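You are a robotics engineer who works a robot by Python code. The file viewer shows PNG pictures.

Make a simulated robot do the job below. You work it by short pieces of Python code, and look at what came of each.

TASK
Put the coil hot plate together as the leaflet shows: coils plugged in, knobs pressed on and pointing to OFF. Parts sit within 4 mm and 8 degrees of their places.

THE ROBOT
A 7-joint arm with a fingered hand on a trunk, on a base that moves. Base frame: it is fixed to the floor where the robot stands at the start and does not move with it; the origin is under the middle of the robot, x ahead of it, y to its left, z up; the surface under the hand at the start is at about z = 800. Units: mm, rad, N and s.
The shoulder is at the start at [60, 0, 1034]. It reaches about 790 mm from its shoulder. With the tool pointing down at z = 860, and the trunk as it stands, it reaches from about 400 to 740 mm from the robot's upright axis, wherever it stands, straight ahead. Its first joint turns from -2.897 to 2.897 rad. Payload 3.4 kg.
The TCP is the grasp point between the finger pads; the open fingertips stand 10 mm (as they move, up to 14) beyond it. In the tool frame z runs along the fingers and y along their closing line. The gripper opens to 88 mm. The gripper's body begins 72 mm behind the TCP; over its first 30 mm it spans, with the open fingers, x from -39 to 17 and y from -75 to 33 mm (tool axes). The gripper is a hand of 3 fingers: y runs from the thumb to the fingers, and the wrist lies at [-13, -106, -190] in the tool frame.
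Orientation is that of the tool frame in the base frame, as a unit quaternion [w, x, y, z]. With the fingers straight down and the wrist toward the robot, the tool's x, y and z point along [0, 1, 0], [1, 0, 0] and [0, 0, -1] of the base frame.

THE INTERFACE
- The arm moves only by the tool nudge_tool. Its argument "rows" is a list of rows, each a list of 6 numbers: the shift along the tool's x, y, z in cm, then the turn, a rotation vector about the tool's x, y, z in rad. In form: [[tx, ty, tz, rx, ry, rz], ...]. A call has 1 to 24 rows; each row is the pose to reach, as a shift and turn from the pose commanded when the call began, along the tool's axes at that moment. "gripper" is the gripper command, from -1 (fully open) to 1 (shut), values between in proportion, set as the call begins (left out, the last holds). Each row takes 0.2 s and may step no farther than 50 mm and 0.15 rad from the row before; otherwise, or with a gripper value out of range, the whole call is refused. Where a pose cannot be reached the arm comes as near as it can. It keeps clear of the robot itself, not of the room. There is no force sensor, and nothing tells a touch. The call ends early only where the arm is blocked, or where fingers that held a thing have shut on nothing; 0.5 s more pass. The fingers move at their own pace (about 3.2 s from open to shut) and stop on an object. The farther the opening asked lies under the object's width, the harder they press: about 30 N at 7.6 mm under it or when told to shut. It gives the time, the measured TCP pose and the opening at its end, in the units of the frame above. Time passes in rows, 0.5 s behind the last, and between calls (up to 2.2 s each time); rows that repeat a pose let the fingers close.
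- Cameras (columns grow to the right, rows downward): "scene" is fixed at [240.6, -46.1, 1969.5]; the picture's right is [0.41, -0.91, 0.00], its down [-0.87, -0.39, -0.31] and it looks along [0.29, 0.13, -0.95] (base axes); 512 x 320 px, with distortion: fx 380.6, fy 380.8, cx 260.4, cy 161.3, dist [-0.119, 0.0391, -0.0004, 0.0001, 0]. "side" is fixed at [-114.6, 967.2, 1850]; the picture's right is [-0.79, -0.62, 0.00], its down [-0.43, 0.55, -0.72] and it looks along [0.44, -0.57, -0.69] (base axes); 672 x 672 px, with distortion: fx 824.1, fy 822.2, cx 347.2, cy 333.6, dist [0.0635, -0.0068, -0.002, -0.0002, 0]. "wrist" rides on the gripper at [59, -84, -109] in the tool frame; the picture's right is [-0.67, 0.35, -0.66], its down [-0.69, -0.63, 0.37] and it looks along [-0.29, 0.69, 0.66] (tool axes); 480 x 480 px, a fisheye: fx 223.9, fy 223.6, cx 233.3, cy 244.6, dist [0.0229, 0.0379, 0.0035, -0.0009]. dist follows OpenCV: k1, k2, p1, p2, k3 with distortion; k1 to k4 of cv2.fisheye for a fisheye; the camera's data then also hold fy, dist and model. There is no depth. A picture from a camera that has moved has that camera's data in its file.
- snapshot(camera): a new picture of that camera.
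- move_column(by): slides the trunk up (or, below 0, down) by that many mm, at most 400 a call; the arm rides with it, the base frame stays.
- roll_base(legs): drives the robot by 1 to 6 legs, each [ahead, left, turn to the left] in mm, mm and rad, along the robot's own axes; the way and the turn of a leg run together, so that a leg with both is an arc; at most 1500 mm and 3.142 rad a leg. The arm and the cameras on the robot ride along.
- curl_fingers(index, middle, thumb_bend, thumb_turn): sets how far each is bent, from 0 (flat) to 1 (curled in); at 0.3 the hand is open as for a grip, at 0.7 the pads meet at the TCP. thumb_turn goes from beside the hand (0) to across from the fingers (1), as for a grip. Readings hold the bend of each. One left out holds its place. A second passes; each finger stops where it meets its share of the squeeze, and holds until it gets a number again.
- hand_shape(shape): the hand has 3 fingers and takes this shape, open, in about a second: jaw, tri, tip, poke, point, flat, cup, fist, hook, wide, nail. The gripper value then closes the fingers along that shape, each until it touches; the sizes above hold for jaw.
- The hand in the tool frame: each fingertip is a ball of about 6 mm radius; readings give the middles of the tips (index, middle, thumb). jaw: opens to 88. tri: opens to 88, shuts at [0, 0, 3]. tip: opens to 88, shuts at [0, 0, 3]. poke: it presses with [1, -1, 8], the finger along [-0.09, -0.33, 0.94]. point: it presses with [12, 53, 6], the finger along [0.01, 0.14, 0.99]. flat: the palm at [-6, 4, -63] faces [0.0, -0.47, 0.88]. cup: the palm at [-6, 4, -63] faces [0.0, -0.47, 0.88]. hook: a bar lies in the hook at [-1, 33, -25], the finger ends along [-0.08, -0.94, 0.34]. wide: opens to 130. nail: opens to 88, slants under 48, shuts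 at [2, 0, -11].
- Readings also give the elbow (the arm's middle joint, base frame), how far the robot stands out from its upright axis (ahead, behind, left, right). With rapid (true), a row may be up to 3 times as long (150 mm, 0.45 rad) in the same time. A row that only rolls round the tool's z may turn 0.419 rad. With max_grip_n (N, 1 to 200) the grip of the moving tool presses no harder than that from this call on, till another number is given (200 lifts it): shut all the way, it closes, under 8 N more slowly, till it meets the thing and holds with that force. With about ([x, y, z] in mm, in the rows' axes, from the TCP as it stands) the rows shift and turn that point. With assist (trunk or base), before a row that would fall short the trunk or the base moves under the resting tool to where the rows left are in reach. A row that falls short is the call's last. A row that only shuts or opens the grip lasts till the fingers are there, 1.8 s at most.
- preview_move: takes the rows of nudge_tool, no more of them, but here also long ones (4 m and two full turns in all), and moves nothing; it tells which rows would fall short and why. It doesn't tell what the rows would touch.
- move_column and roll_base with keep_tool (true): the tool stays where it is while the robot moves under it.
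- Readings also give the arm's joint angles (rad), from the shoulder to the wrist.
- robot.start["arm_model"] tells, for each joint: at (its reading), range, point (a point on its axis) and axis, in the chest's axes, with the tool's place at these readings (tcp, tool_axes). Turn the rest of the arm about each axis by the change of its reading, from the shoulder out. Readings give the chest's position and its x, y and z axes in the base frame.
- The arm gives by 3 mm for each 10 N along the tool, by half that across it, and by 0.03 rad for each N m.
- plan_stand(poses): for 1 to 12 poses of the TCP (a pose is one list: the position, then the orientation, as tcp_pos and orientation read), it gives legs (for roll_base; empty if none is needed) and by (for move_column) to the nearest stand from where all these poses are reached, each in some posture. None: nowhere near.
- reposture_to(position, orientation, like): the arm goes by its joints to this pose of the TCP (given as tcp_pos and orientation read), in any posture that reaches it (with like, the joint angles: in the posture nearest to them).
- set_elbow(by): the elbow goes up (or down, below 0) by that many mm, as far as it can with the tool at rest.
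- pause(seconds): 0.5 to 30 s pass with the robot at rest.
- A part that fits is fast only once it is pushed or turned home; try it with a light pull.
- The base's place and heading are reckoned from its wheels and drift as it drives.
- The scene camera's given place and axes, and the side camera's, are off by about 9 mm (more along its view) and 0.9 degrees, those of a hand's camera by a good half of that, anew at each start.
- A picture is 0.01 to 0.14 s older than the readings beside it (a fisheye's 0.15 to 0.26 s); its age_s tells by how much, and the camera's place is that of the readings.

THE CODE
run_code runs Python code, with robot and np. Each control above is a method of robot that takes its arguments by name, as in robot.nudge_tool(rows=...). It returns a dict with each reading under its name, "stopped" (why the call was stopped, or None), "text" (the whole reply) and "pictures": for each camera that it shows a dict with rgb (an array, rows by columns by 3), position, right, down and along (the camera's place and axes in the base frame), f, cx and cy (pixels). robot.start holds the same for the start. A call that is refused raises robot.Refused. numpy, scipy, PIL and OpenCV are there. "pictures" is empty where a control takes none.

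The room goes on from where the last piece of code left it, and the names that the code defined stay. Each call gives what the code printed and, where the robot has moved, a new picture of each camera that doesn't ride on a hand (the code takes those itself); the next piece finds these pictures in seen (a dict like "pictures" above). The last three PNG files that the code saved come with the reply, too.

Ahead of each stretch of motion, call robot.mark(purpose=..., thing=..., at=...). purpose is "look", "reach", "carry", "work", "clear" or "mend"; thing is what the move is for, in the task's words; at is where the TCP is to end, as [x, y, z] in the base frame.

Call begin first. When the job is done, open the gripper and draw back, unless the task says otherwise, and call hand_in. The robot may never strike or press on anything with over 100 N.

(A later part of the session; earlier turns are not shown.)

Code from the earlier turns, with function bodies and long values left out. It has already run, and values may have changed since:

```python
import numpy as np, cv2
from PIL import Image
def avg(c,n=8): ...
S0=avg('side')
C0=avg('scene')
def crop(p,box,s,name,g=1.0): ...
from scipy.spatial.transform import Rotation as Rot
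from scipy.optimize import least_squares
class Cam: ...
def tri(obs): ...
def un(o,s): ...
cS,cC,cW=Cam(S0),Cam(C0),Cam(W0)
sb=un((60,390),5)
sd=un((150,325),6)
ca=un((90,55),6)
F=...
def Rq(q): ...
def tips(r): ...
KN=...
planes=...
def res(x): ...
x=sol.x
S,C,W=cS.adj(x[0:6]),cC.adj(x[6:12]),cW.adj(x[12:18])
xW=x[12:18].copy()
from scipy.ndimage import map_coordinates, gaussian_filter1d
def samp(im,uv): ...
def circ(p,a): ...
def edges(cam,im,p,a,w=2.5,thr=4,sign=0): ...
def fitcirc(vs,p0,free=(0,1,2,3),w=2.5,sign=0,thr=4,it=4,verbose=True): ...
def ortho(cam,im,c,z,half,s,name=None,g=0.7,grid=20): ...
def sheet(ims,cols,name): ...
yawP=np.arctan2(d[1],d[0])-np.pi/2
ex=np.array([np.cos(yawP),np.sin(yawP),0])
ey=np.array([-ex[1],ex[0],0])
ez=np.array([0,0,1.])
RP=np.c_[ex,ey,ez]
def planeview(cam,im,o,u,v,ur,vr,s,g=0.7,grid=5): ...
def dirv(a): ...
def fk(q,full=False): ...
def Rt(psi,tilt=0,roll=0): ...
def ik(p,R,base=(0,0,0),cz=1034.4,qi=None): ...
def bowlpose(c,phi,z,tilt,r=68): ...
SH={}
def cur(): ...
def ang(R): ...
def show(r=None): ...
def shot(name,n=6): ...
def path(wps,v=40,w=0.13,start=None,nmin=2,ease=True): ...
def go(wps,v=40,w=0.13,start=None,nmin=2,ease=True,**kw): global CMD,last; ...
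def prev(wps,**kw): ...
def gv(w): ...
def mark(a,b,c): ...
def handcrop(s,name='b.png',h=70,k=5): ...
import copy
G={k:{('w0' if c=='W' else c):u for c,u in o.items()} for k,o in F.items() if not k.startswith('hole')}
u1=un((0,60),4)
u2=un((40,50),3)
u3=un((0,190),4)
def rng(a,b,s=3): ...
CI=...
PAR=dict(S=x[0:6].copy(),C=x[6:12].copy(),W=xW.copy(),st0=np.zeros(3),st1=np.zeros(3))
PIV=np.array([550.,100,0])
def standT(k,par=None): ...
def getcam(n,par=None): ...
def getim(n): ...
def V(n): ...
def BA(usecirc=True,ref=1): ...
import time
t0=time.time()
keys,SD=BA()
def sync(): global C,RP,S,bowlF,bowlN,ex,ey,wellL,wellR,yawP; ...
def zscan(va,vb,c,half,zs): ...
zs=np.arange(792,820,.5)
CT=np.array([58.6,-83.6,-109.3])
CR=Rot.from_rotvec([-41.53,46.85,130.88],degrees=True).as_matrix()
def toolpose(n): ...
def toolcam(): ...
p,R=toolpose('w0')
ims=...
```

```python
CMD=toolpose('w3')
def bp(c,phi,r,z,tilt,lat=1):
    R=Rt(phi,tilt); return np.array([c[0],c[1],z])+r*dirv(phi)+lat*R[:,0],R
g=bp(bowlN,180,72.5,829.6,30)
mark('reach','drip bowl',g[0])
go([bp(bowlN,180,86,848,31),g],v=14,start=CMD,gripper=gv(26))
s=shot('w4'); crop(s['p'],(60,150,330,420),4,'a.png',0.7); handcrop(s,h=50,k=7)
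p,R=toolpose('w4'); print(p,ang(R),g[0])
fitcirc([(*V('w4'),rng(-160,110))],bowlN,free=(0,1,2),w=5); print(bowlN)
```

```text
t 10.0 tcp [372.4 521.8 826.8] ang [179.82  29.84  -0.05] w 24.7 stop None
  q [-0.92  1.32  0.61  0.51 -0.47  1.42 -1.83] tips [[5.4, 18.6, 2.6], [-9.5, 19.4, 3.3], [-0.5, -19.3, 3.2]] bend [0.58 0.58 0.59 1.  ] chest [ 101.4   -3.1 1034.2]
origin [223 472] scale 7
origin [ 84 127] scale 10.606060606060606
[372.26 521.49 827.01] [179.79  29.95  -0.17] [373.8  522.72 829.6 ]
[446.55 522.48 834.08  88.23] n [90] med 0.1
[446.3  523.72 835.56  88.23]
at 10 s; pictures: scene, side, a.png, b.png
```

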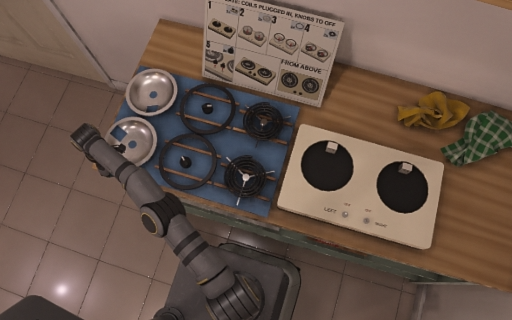

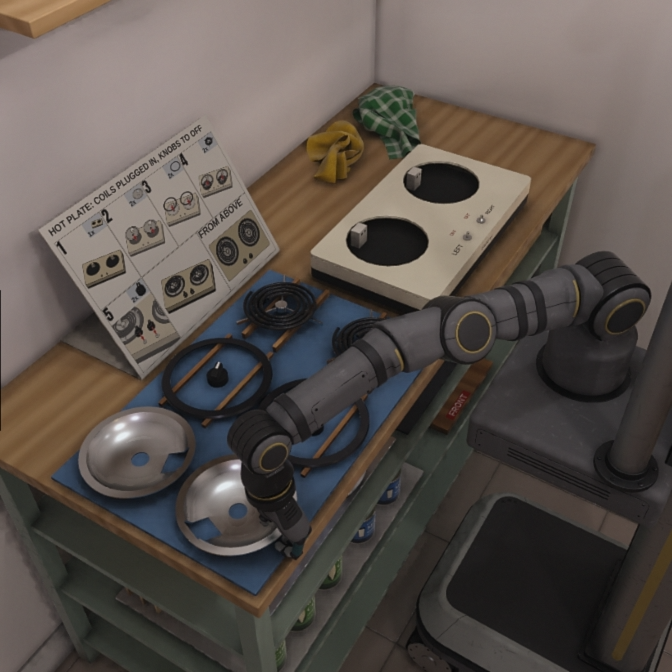

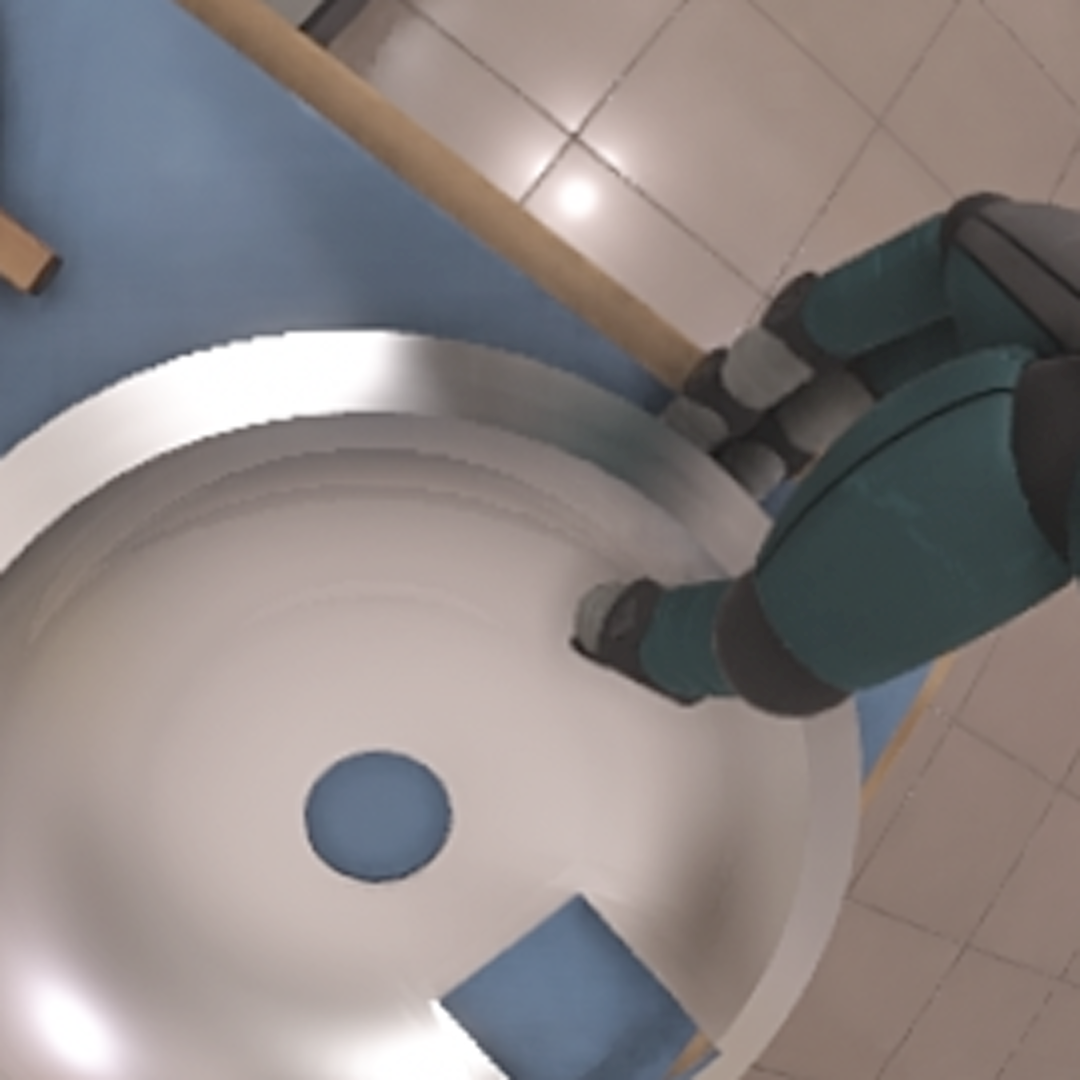

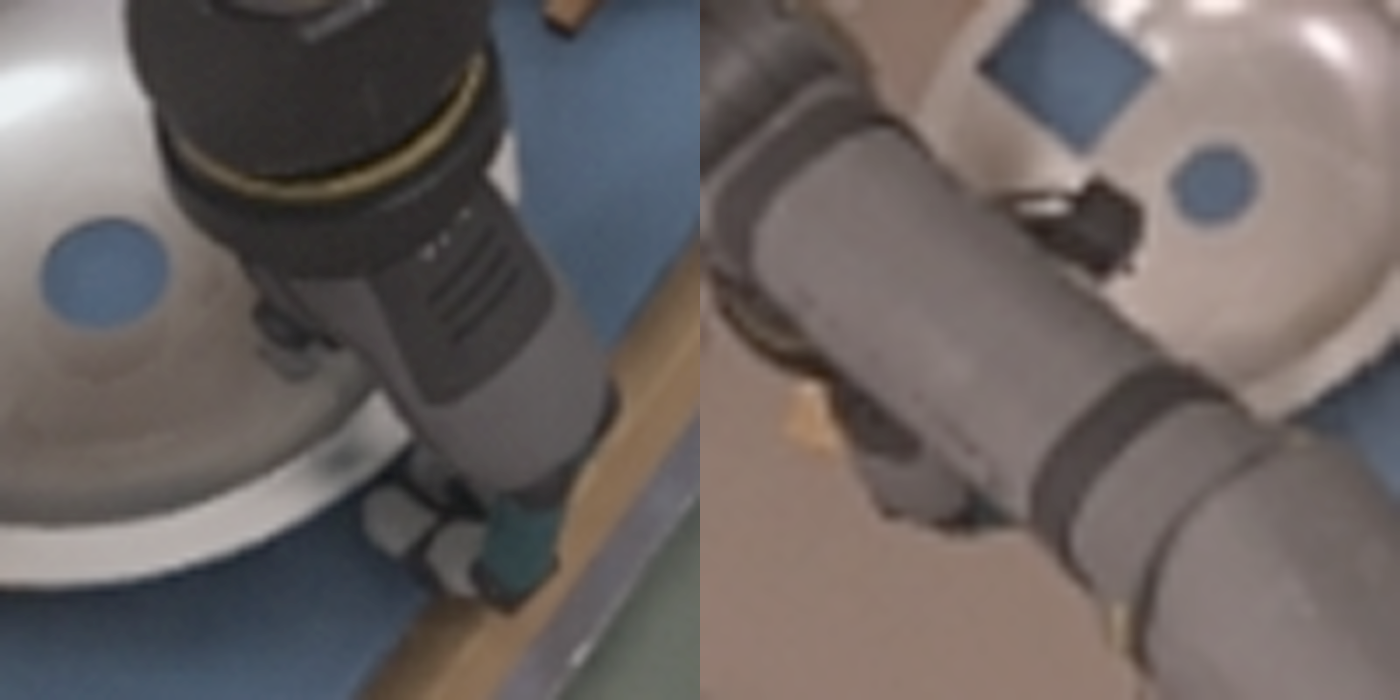

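```python
def rel(d,R=None): return CMD[0]+np.array(d,float),(CMD[1] if R is None else R)
go([rel([1.7,0,0.8])],start=CMD,nmin=6,gripper=1,max_grip_n=25)
s=shot('w5'); crop(s['p'],(30,150,360,480),3,'a.png',0.7); handcrop(s,h=50,k=7)
p,R=toolpose('w5'); print(p,ang(R))
b5=fitcirc([(*V('w5'),rng(-160,110))],[*bowlN,0,0],free=(0,1,2,4,5),w=8)
fitcirc([(S,s['S'],rng(-60,160)),(C,s['C'],rng(-150,90))],[*bowlN,0,0],free=(0,1,2,4,5),w=3)
```

```text
t 12.4 tcp [372.9 522.5 827.5] ang [179.7   30.41  -0.16] w 0.0 stop None
  q [-0.93  1.32  0.6   0.5  -0.48  1.43 -1.83] tips [[5.0, 3.9, 3.0], [-10.7, 2.4, 1.9], [-0.2, -8.3, 2.0]] bend [0.71 0.72 0.69 1.  ] chest [ 101.2   -3.3 1034.2]
origin [223 472] scale 7
origin [ 84 127] scale 10.606060606060606
[373.52 521.89 829.12] [179.73  30.38  -0.22]
(array([447.36, 524.73, 835.75,  88.23]), array([-1.5 , -0.31])) n [86] med 0.1
(array([447.86, 525.85, 836.61,  88.23]), array([-1.41, -0.44])) n [69, 80] med 0.1
at 12 s; pictures: scene, side, a.png, b.png
```

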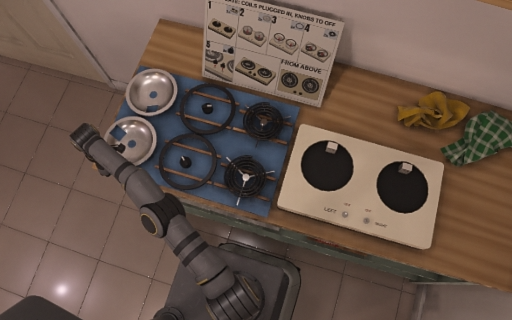

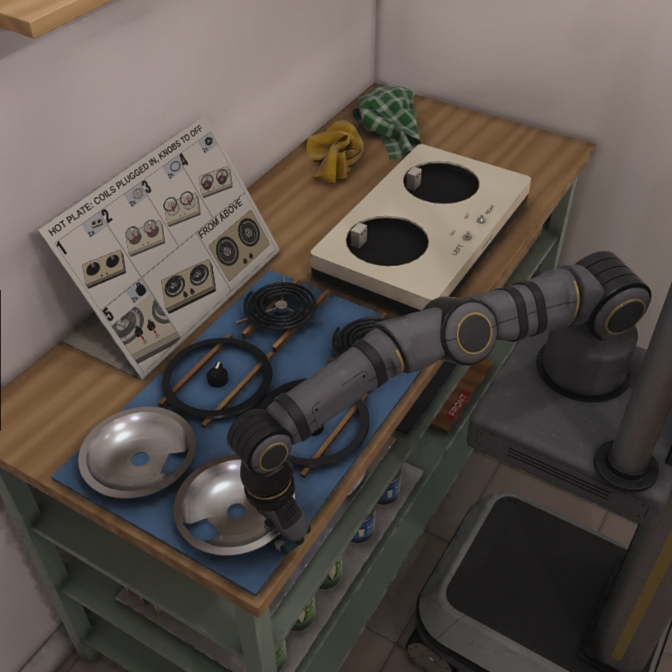

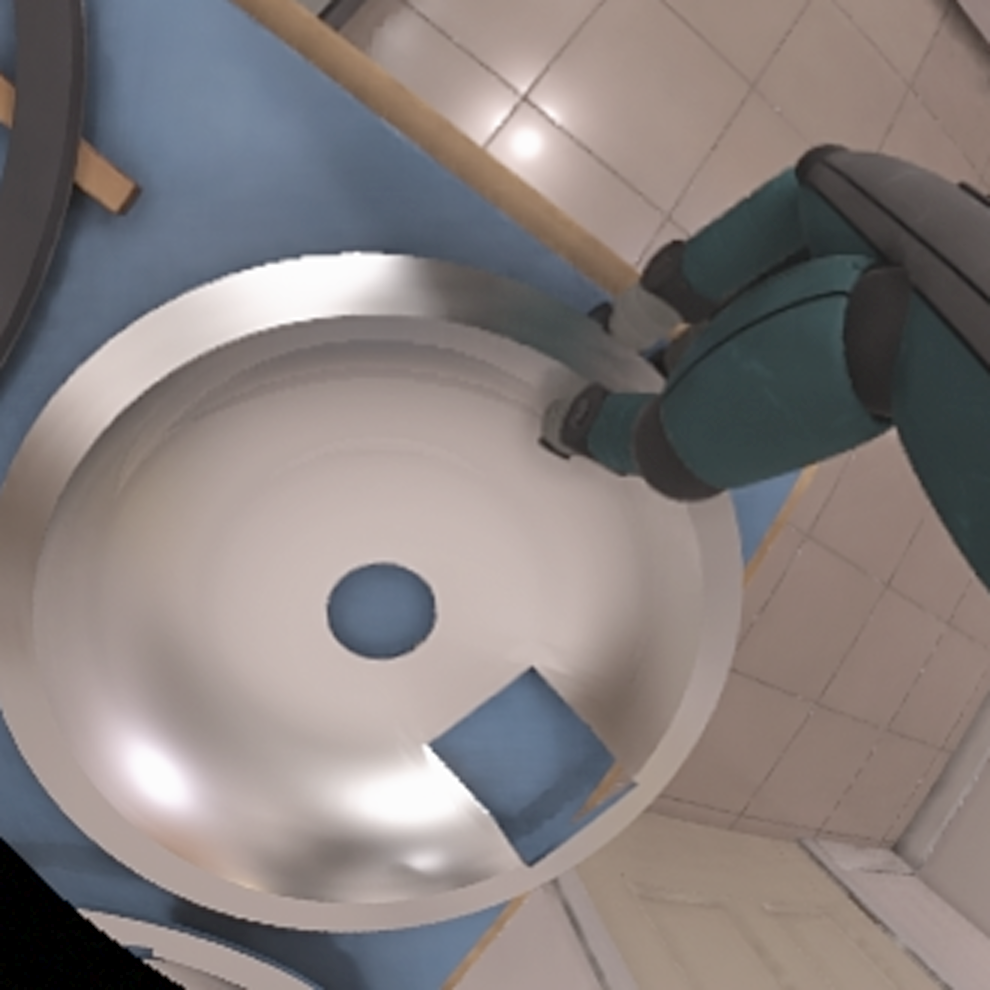

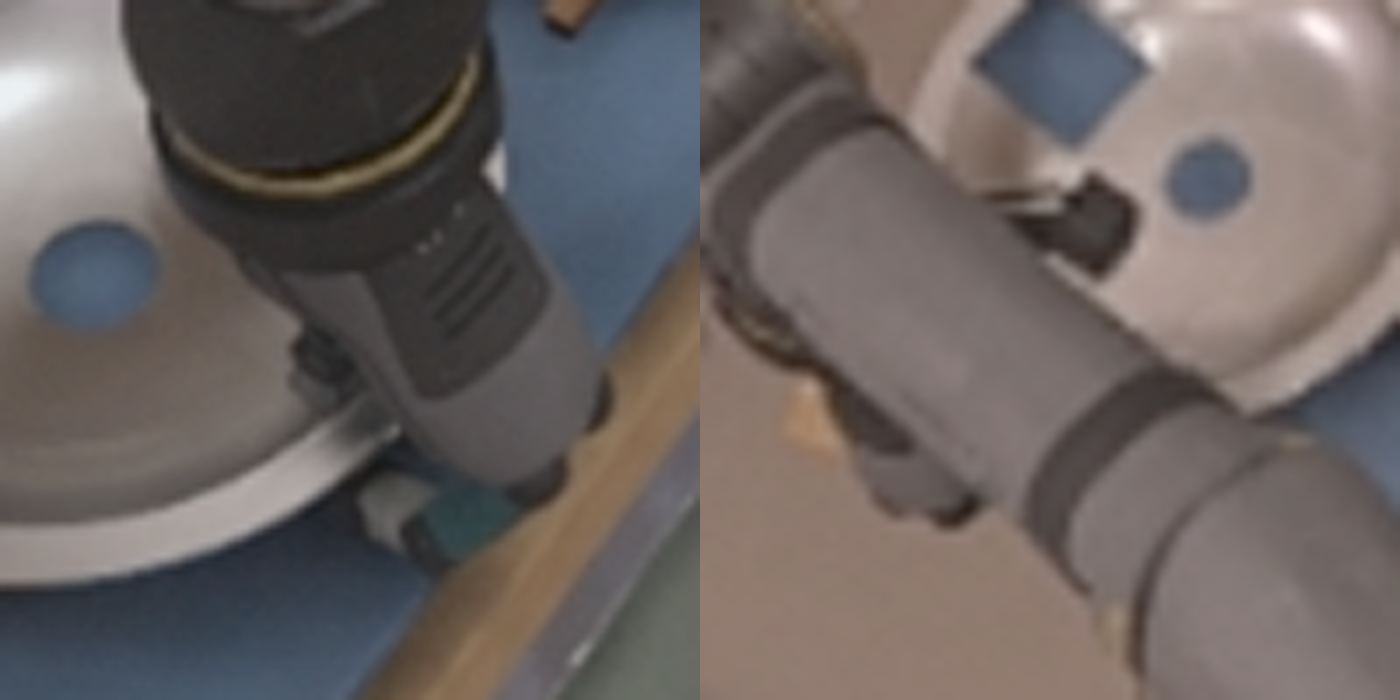

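```python
mark('carry','drip bowl',[624,-245,890])
go([rel([0,0,15]),rel([-3,-12,50])],start=CMD,v=14)
s=shot('w6'); crop(s['p'],(0,150,330,480),3,'a.png',0.7); handcrop(s,h=90,k=4)
p,R=toolpose('w6'); print(p,ang(R))
b6=fitcirc([(*V('w6'),rng(-160,110))],b5+[-3,-12,50,0,0,0],free=(0,1,2,4,5),w=8,it=6)
```

```text
t 13.9 tcp [370.5 511.  878.9] ang [179.8   29.92  -0.14] w 0.0 stop None
  q [-0.86  1.16  0.62  0.66 -0.45  1.45 -1.8 ] tips [[5.8, 1.7, 2.6], [-10.7, 2.4, 1.9], [-1.4, -7.9, 1.5]] bend [0.71 0.72 0.69 1.  ] chest [ 101.4   -3.1 1034.2]
origin [187 407] scale 4
origin [ 60 104] scale 6.7924528301886795
[370.61 510.84 878.66] [179.85  29.88  -0.2 ]
(array([446.23, 515.83, 880.02,  88.23]), array([-3.09,  2.46])) n [35] med 0.2
at 14 s; pictures: scene, side, a.png, b.png
```

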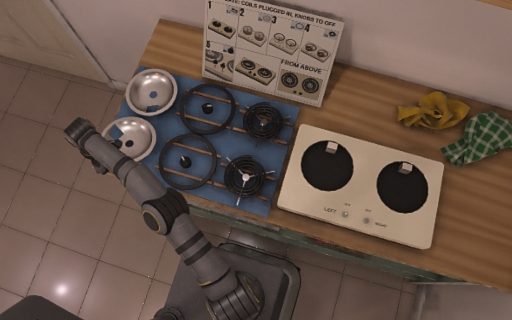

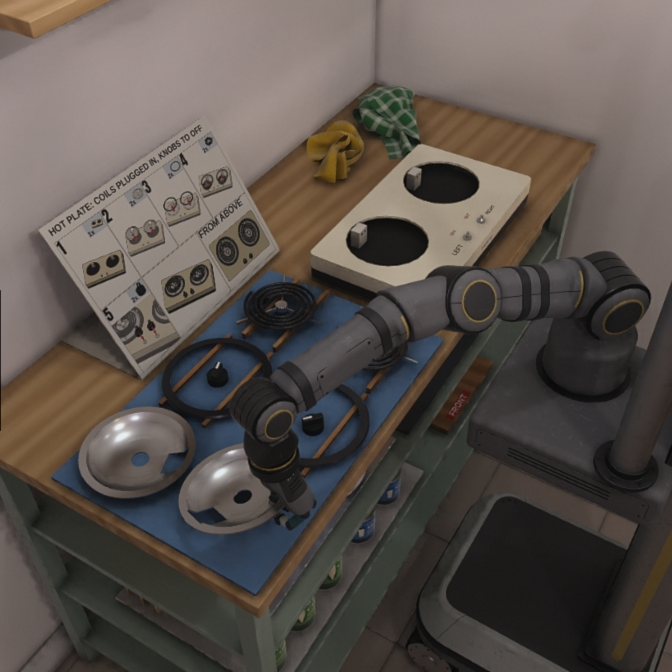

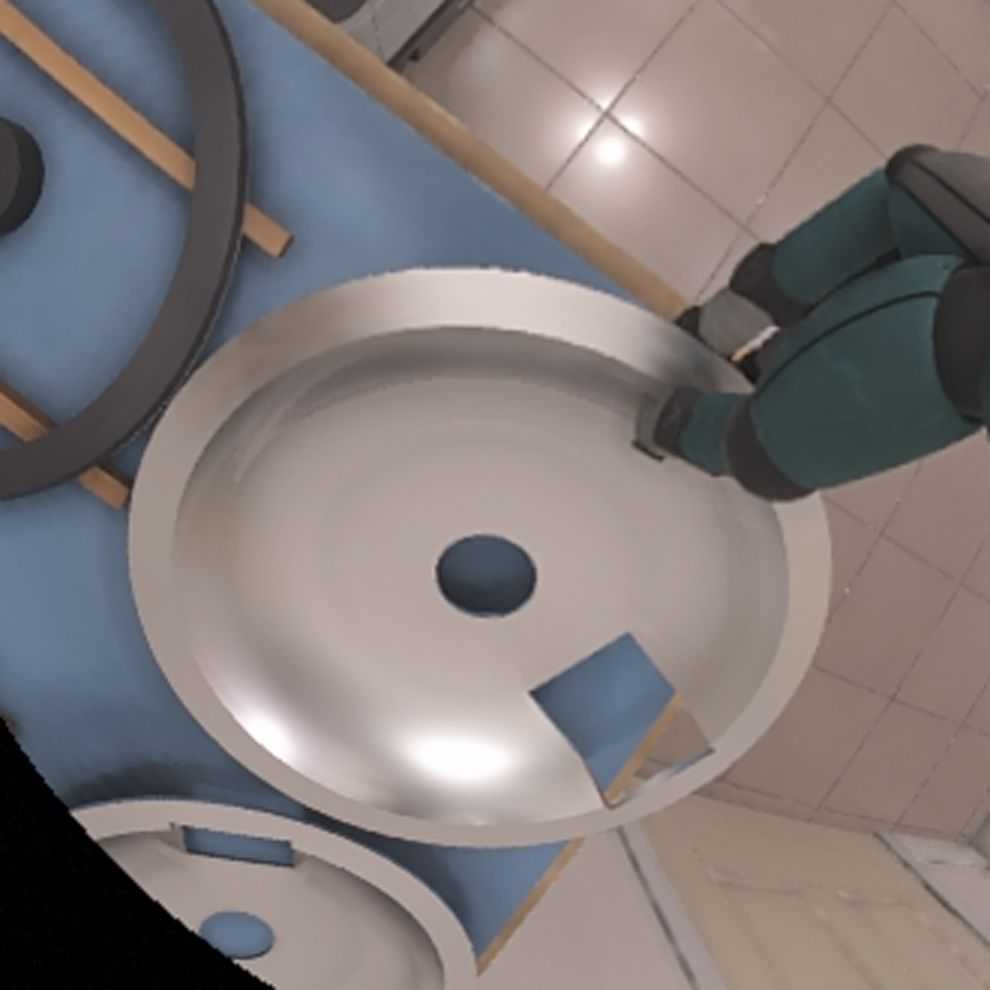

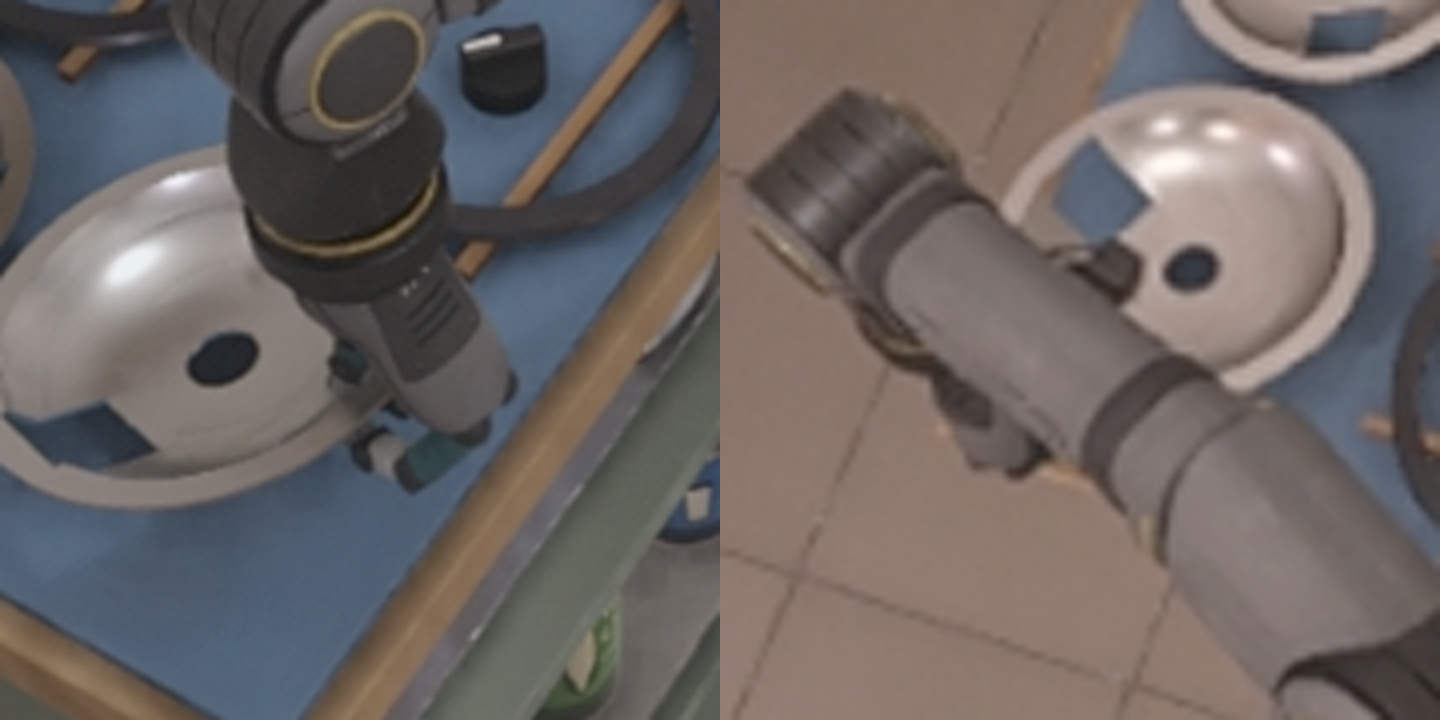

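```python
cc=np.array([PAR['p_cN%d'%i] for i in range(4)])-bowlN[:3]
yawN=np.degrees(np.arctan2(*cc.mean(0)[1::-1])); Rz=lambda a: Rot.from_euler('z',a,degrees=True).as_matrix()
print(yawN,cc@Rz(yawN))
BC=np.array([[40,-18.3,-22.4],[40,18.3,-22.4],[76.3,-18.3,0],[76.3,18.3,0],[0,0,-23.4]])
def ringpts(r,z,a):
    a=np.radians(a); return np.c_[r*np.cos(a),r*np.sin(a),z+0*a],np.c_[-np.sin(a),np.cos(a),0*a]
def linepts(a,b,n):
    a=np.array(a,float);b=np.array(b,float);t=np.linspace(.15,.85,n)[:,None]; return a+(b-a)*t,np.tile((b-a)/np.linalg.norm(b-a),(n,1))
def cat(L): return np.vstack([l[0] for l in L]),np.vstack([l[1] for l in L])
BOWL=cat([ringpts(88.2,0,rng(0,360,3)),ringpts(76.6,0,rng(20,340,4)),ringpts(14,-23.4,rng(0,360,12)),linepts(BC[0],BC[1],10),linepts(BC[2],BC[3],10)]+[linepts([40,y,-22.4],[64,y,-13],14) for y in (-18.3,18.3)])
def upd(T,x): return T[0]+x[:3],Rot.from_rotvec(np.radians(x[3:])).as_matrix()@T[1]
def pnp(cam,X,U,T):
    so=least_squares(lambda x:(cam.proj(X@upd(T,x)[1].T+upd(T,x)[0])-U).ravel(),np.zeros(6)); return upd(T,so.x)
def handmask():
    m=np.zeros((480,480),np.uint8); cv2.circle(m,(233,245),268,1,-1)
    cv2.fillPoly(m,[np.array([[205,305],[205,275],[222,250],[245,222],[300,192],[350,200],[420,230],[480,205],[480,480],[380,440],[360,360],[325,305],[265,340],[235,325]])],0); return m
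HM=handmask()
def fitmodel(vs,M,T,ws=(5,3,2,1.5),free=(0,1,2,3,4,5),thr=4,verbose=True,prior=None):
    free=list(free)
    for w in ws:
        E=[]
        for v in vs:
            cam,im=v[:2]; Mv=v[2] if len(v)>2 else M
            X=Mv[0]@T[1].T+T[0]; u=cam.proj(X); t=cam.proj(X+.3*Mv[1]@T[1].T)-u; t/=np.linalg.norm(t,axis=1)[:,None]; n=np.c_[t[:,1],-t[:,0]]
            s=np.arange(-w-1,w+1.01,0.1); pr=samp(im,u[:,None]+s[None,:,None]*n[:,None]); pr=255*(pr/255)**1.3
            m=np.linalg.norm(gaussian_filter1d(pr,6,axis=1,order=1)*10,axis=2); m[:,:10]=0;m[:,-10:]=0; i=m.argmax(1)
            ok=(m.max(1)>thr)&(i>10)&(i<len(s)-11)&(u.min(1)>3)&(u[:,0]<im.shape[1]-4)&(u[:,1]<im.shape[0]-4)
            if cam.fish: ui=np.clip(u.round().astype(int),0,479); ok&=HM[ui[:,1],ui[:,0]]>0
            E.append((cam,Mv[0][ok],(u+s[i][:,None]*n)[ok],n[ok]))
        def f(y):
            x=np.zeros(6);x[free]=y; p,R=upd(T,x); return np.concatenate([((c.proj(X@R.T+p)-e)*n).sum(1) for c,X,e,n in E if len(X)]+[y*0.01])
        so=least_squares(f,np.zeros(len(free)),loss='cauchy',f_scale=max(.3,w/6)); x=np.zeros(6);x[free]=so.x; T=upd(T,x)
    if verbose: print('fit',T[0],'ypr',Rot.from_matrix(T[1]).as_euler('ZYX',degrees=True),'n',[len(e[1]) for e in E],'med',np.median(abs(so.fun)).round(2))
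    return T
def overlay(cam,im,L,box=None,k=3,g=.7):
    box=box or (0,0,im.shape[1],im.shape[0]); x0,y0,x1,y1=box
    o=(255*(cv2.resize(im[y0:y1,x0:x1],None,fx=k,fy=k,interpolation=cv2.INTER_CUBIC)/255.)**g).astype(np.uint8)
    for j,(M,T) in enumerate(L):
        for u in cam.proj(M[0]@T[1].T+T[0]): cv2.circle(o,(int(round((u[0]-x0+.5)*k-.5)),int(round((u[1]-y0+.5)*k-.5))),1,[(255,0,0),(0,255,0),(255,255,0),(0,255,255)][j%4],-1)
    return o
def save(im,n): Image.fromarray(im).save(n)
u=un((0,150),3)
T=pnp(getcam('w6'),BC,np.array([u(529,693),u(629,632),u(608,808),u(716,750),u(486,575)]),(np.array([445,512,870.]),Rz(77)))
T6=fitmodel([V('w6')],BOWL,T,ws=(12,8,5,3,2,1.5))
def inhand(T,n):
    p,R=toolpose(n); return R.T@(T[0]-p),R.T@T[1]
def tipsin(T,n):
    p,R=toolpose(n); t=(p+np.array(SH[n]['r']['fingertips'])@R.T-T[0])@T[1]; return np.c_[np.hypot(t[:,0],t[:,1]),np.degrees(np.arctan2(t[:,1],t[:,0])),t[:,2]]
T5=fitmodel([V('w5')],BOWL,(b5[:3],Rz(78)))
print('normal',T6[1][:,2],tipsin(T6,'w6'),tipsin(T5,'w5'))
print('lowest',[(ringpts(r,z,rng(0,360))[0]@T6[1].T+T6[0])[:,2].min() for r,z in [(88,0),(66,-13),(42,-23.4)]])
save(overlay(*V('w6'),[(BOWL,T6)],(0,150,330,480)),'a.png')
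```

```text
77.9375899232103 [[ 39.98 -18.09 -21.86]
 [ 40.42  18.46 -22.86]
 [ 75.77 -18.53  -0.22]
 [ 77.02  18.17  -0.13]]
fit [444.07 516.   869.26] ypr [80.17  3.02 13.98] n [239] med 0.14
fit [447.45 524.61 835.7 ] ypr [79.05  0.45  1.35] n [237] med 0.15
normal [0.25 0.01 0.97] [[ 73.72 108.72 -12.19]
 [ 74.13  95.89 -11.97]
 [ 66.91 103.46  -4.62]] [[ 75.88 106.75 -13.04]
 [ 75.19  94.82 -11.21]
 [ 65.69 103.16  -5.73]]
lowest [np.float64(847.5231697680254), np.float64(840.3595984559311), np.float64(836.2094445440844)]
at 14 s; pictures: a.png
```

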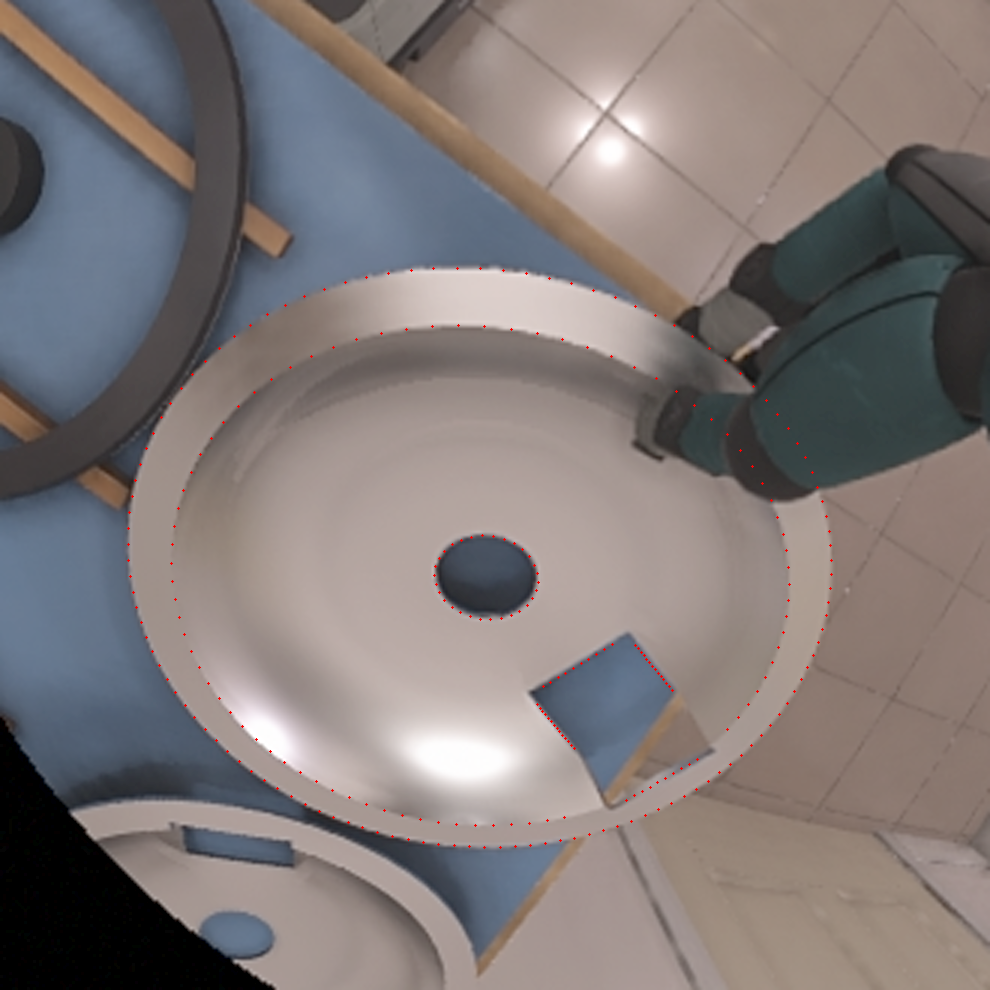

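```python
def toolfor(T,H):
    R=T[1]@H[1].T; return T[0]-R@H[0],R
def bowltarget(well,phi,beta,dz=0,dr=0):
    Rb=Rot.from_rotvec(np.radians(beta)*np.cross(dirv(phi),ez)).as_matrix()
    piv=np.array([well[0],well[1],well[2]+1.5+dz])-(88-dr)*dirv(phi)
    return piv+Rb@(88*dirv(phi)),Rb@Rz(yawP)
H=inhand(T6,'w6')
tg=toolfor(bowltarget(wellR,109.5,9,45),H); print(tg[0],ang(tg[1]))
wps=[([410,400,945],Rt(170,33)),([545,20,960],Rt(135,35)),tg]
print(len(path(wps,42,start=CMD)))
go(wps,v=42,start=CMD,gripper=1,max_grip_n=200)
s=shot('w7'); handcrop(s,h=90,k=4)
def pred(H,n): p,R=toolpose(n); return p+R@H[0],R@H[1]
T7=fitmodel([V('w7')],BOWL,pred(H,'w7'),ws=(12,8,5,3,2,1.5)); print(T7[1][:,2],tipsin(T7,'w7'))
WELL=ringpts(80,0,rng(0,360,3))
save(overlay(*V('w7'),[(BOWL,T7),(WELL,(wellR[:3],RP)),(WELL,(wellL[:3],RP))],k=2),'a.png')
```

```text
[ 622.   -245.5   932.64] [107.29  35.17  -0.5 ]
20
t 18.8 tcp [ 615.4 -244.7  927.7] ang [107.42  34.88  -0.2 ] w 0.0 stop None
  q [ 0.67  0.76  0.18  1.11 -0.09  1.31 -2.27] tips [[5.8, 1.7, 2.6], [-9.4, 2.5, 1.0], [-0.7, -6.8, 1.4]] bend [0.71 0.72 0.69 1.  ] chest [ 102.1   -6.4 1033.2]
origin [348  79] scale 4
origin [332 127] scale 6.7924528301886795
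fit [ 641.72 -314.22  926.52] ypr [8.52 2.02 8.98] n [238] med 0.11
[ 0.06 -0.15  0.99] [[ 73.78 107.81 -12.1 ]
 [ 74.75  96.02 -11.32]
 [ 67.83 103.11  -5.25]]
at 19 s; pictures: scene, side, b.png, a.png
```

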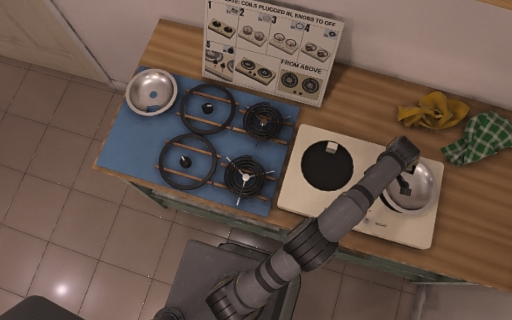

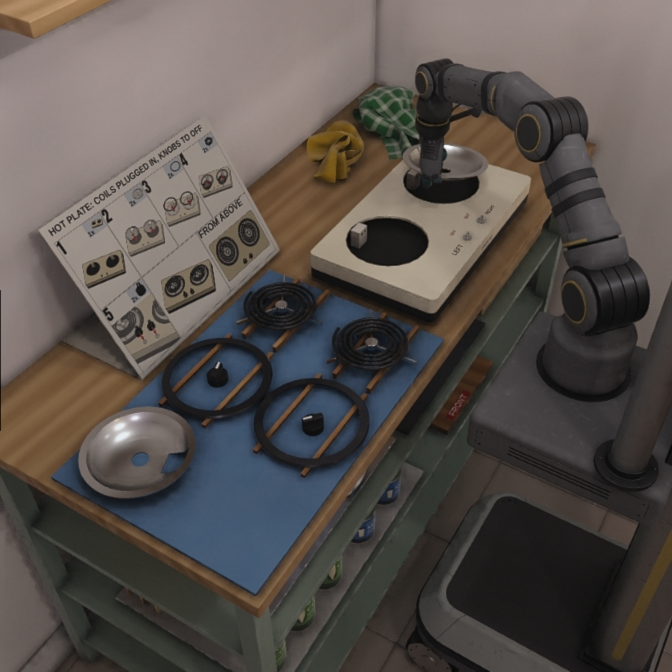

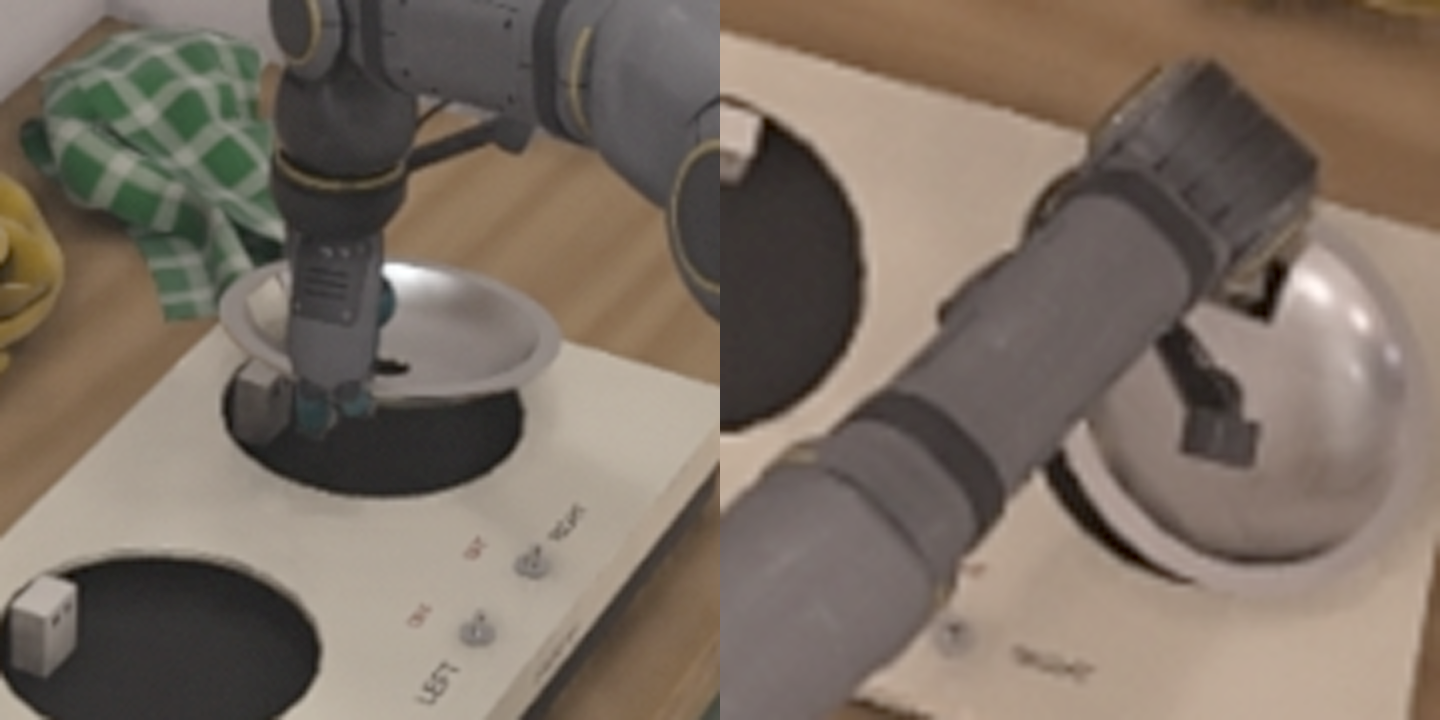

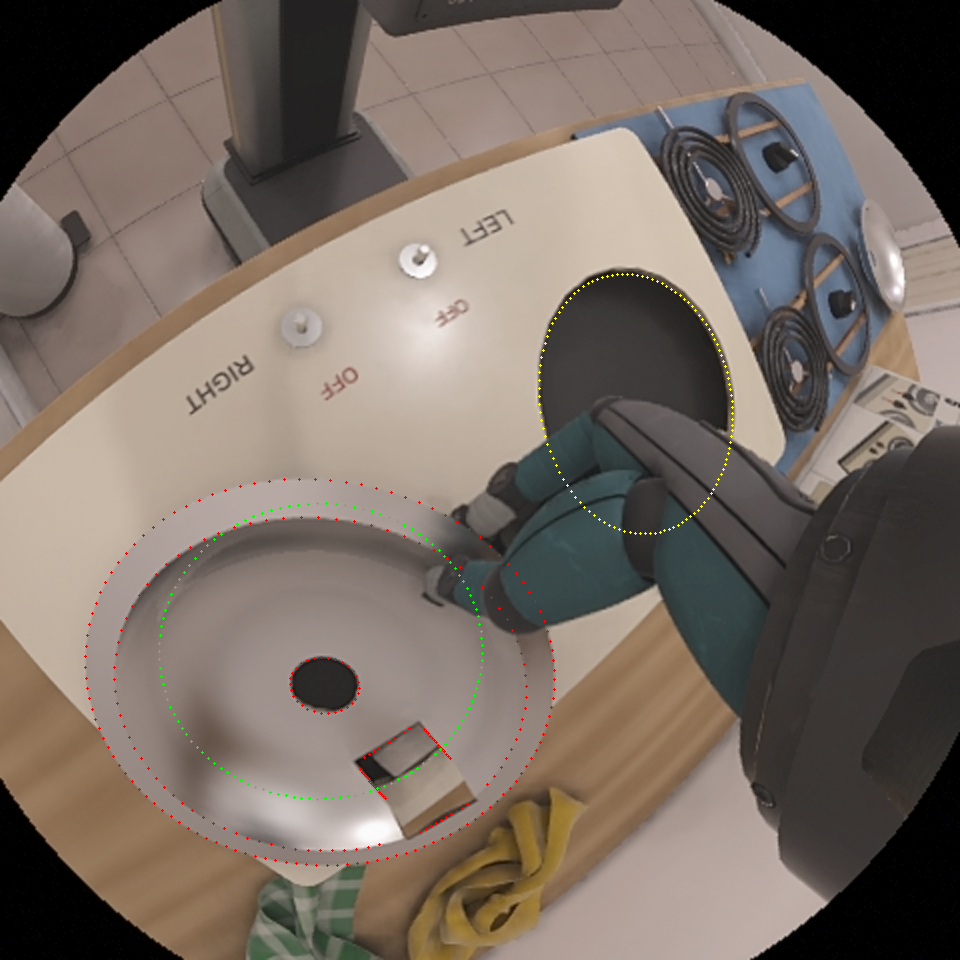

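```python
crop(SH['w7']['p'],(125,100,265,210),9,'a.png',0.9)
crop(SH['w7']['p'],(310,35,460,235),6,'b.png',0.55)
crop(SH['w7']['p'],(165,350,250,430),10,'c.png',0.7)
```

```text
at 19 s; pictures: a.png, b.png, c.png
```

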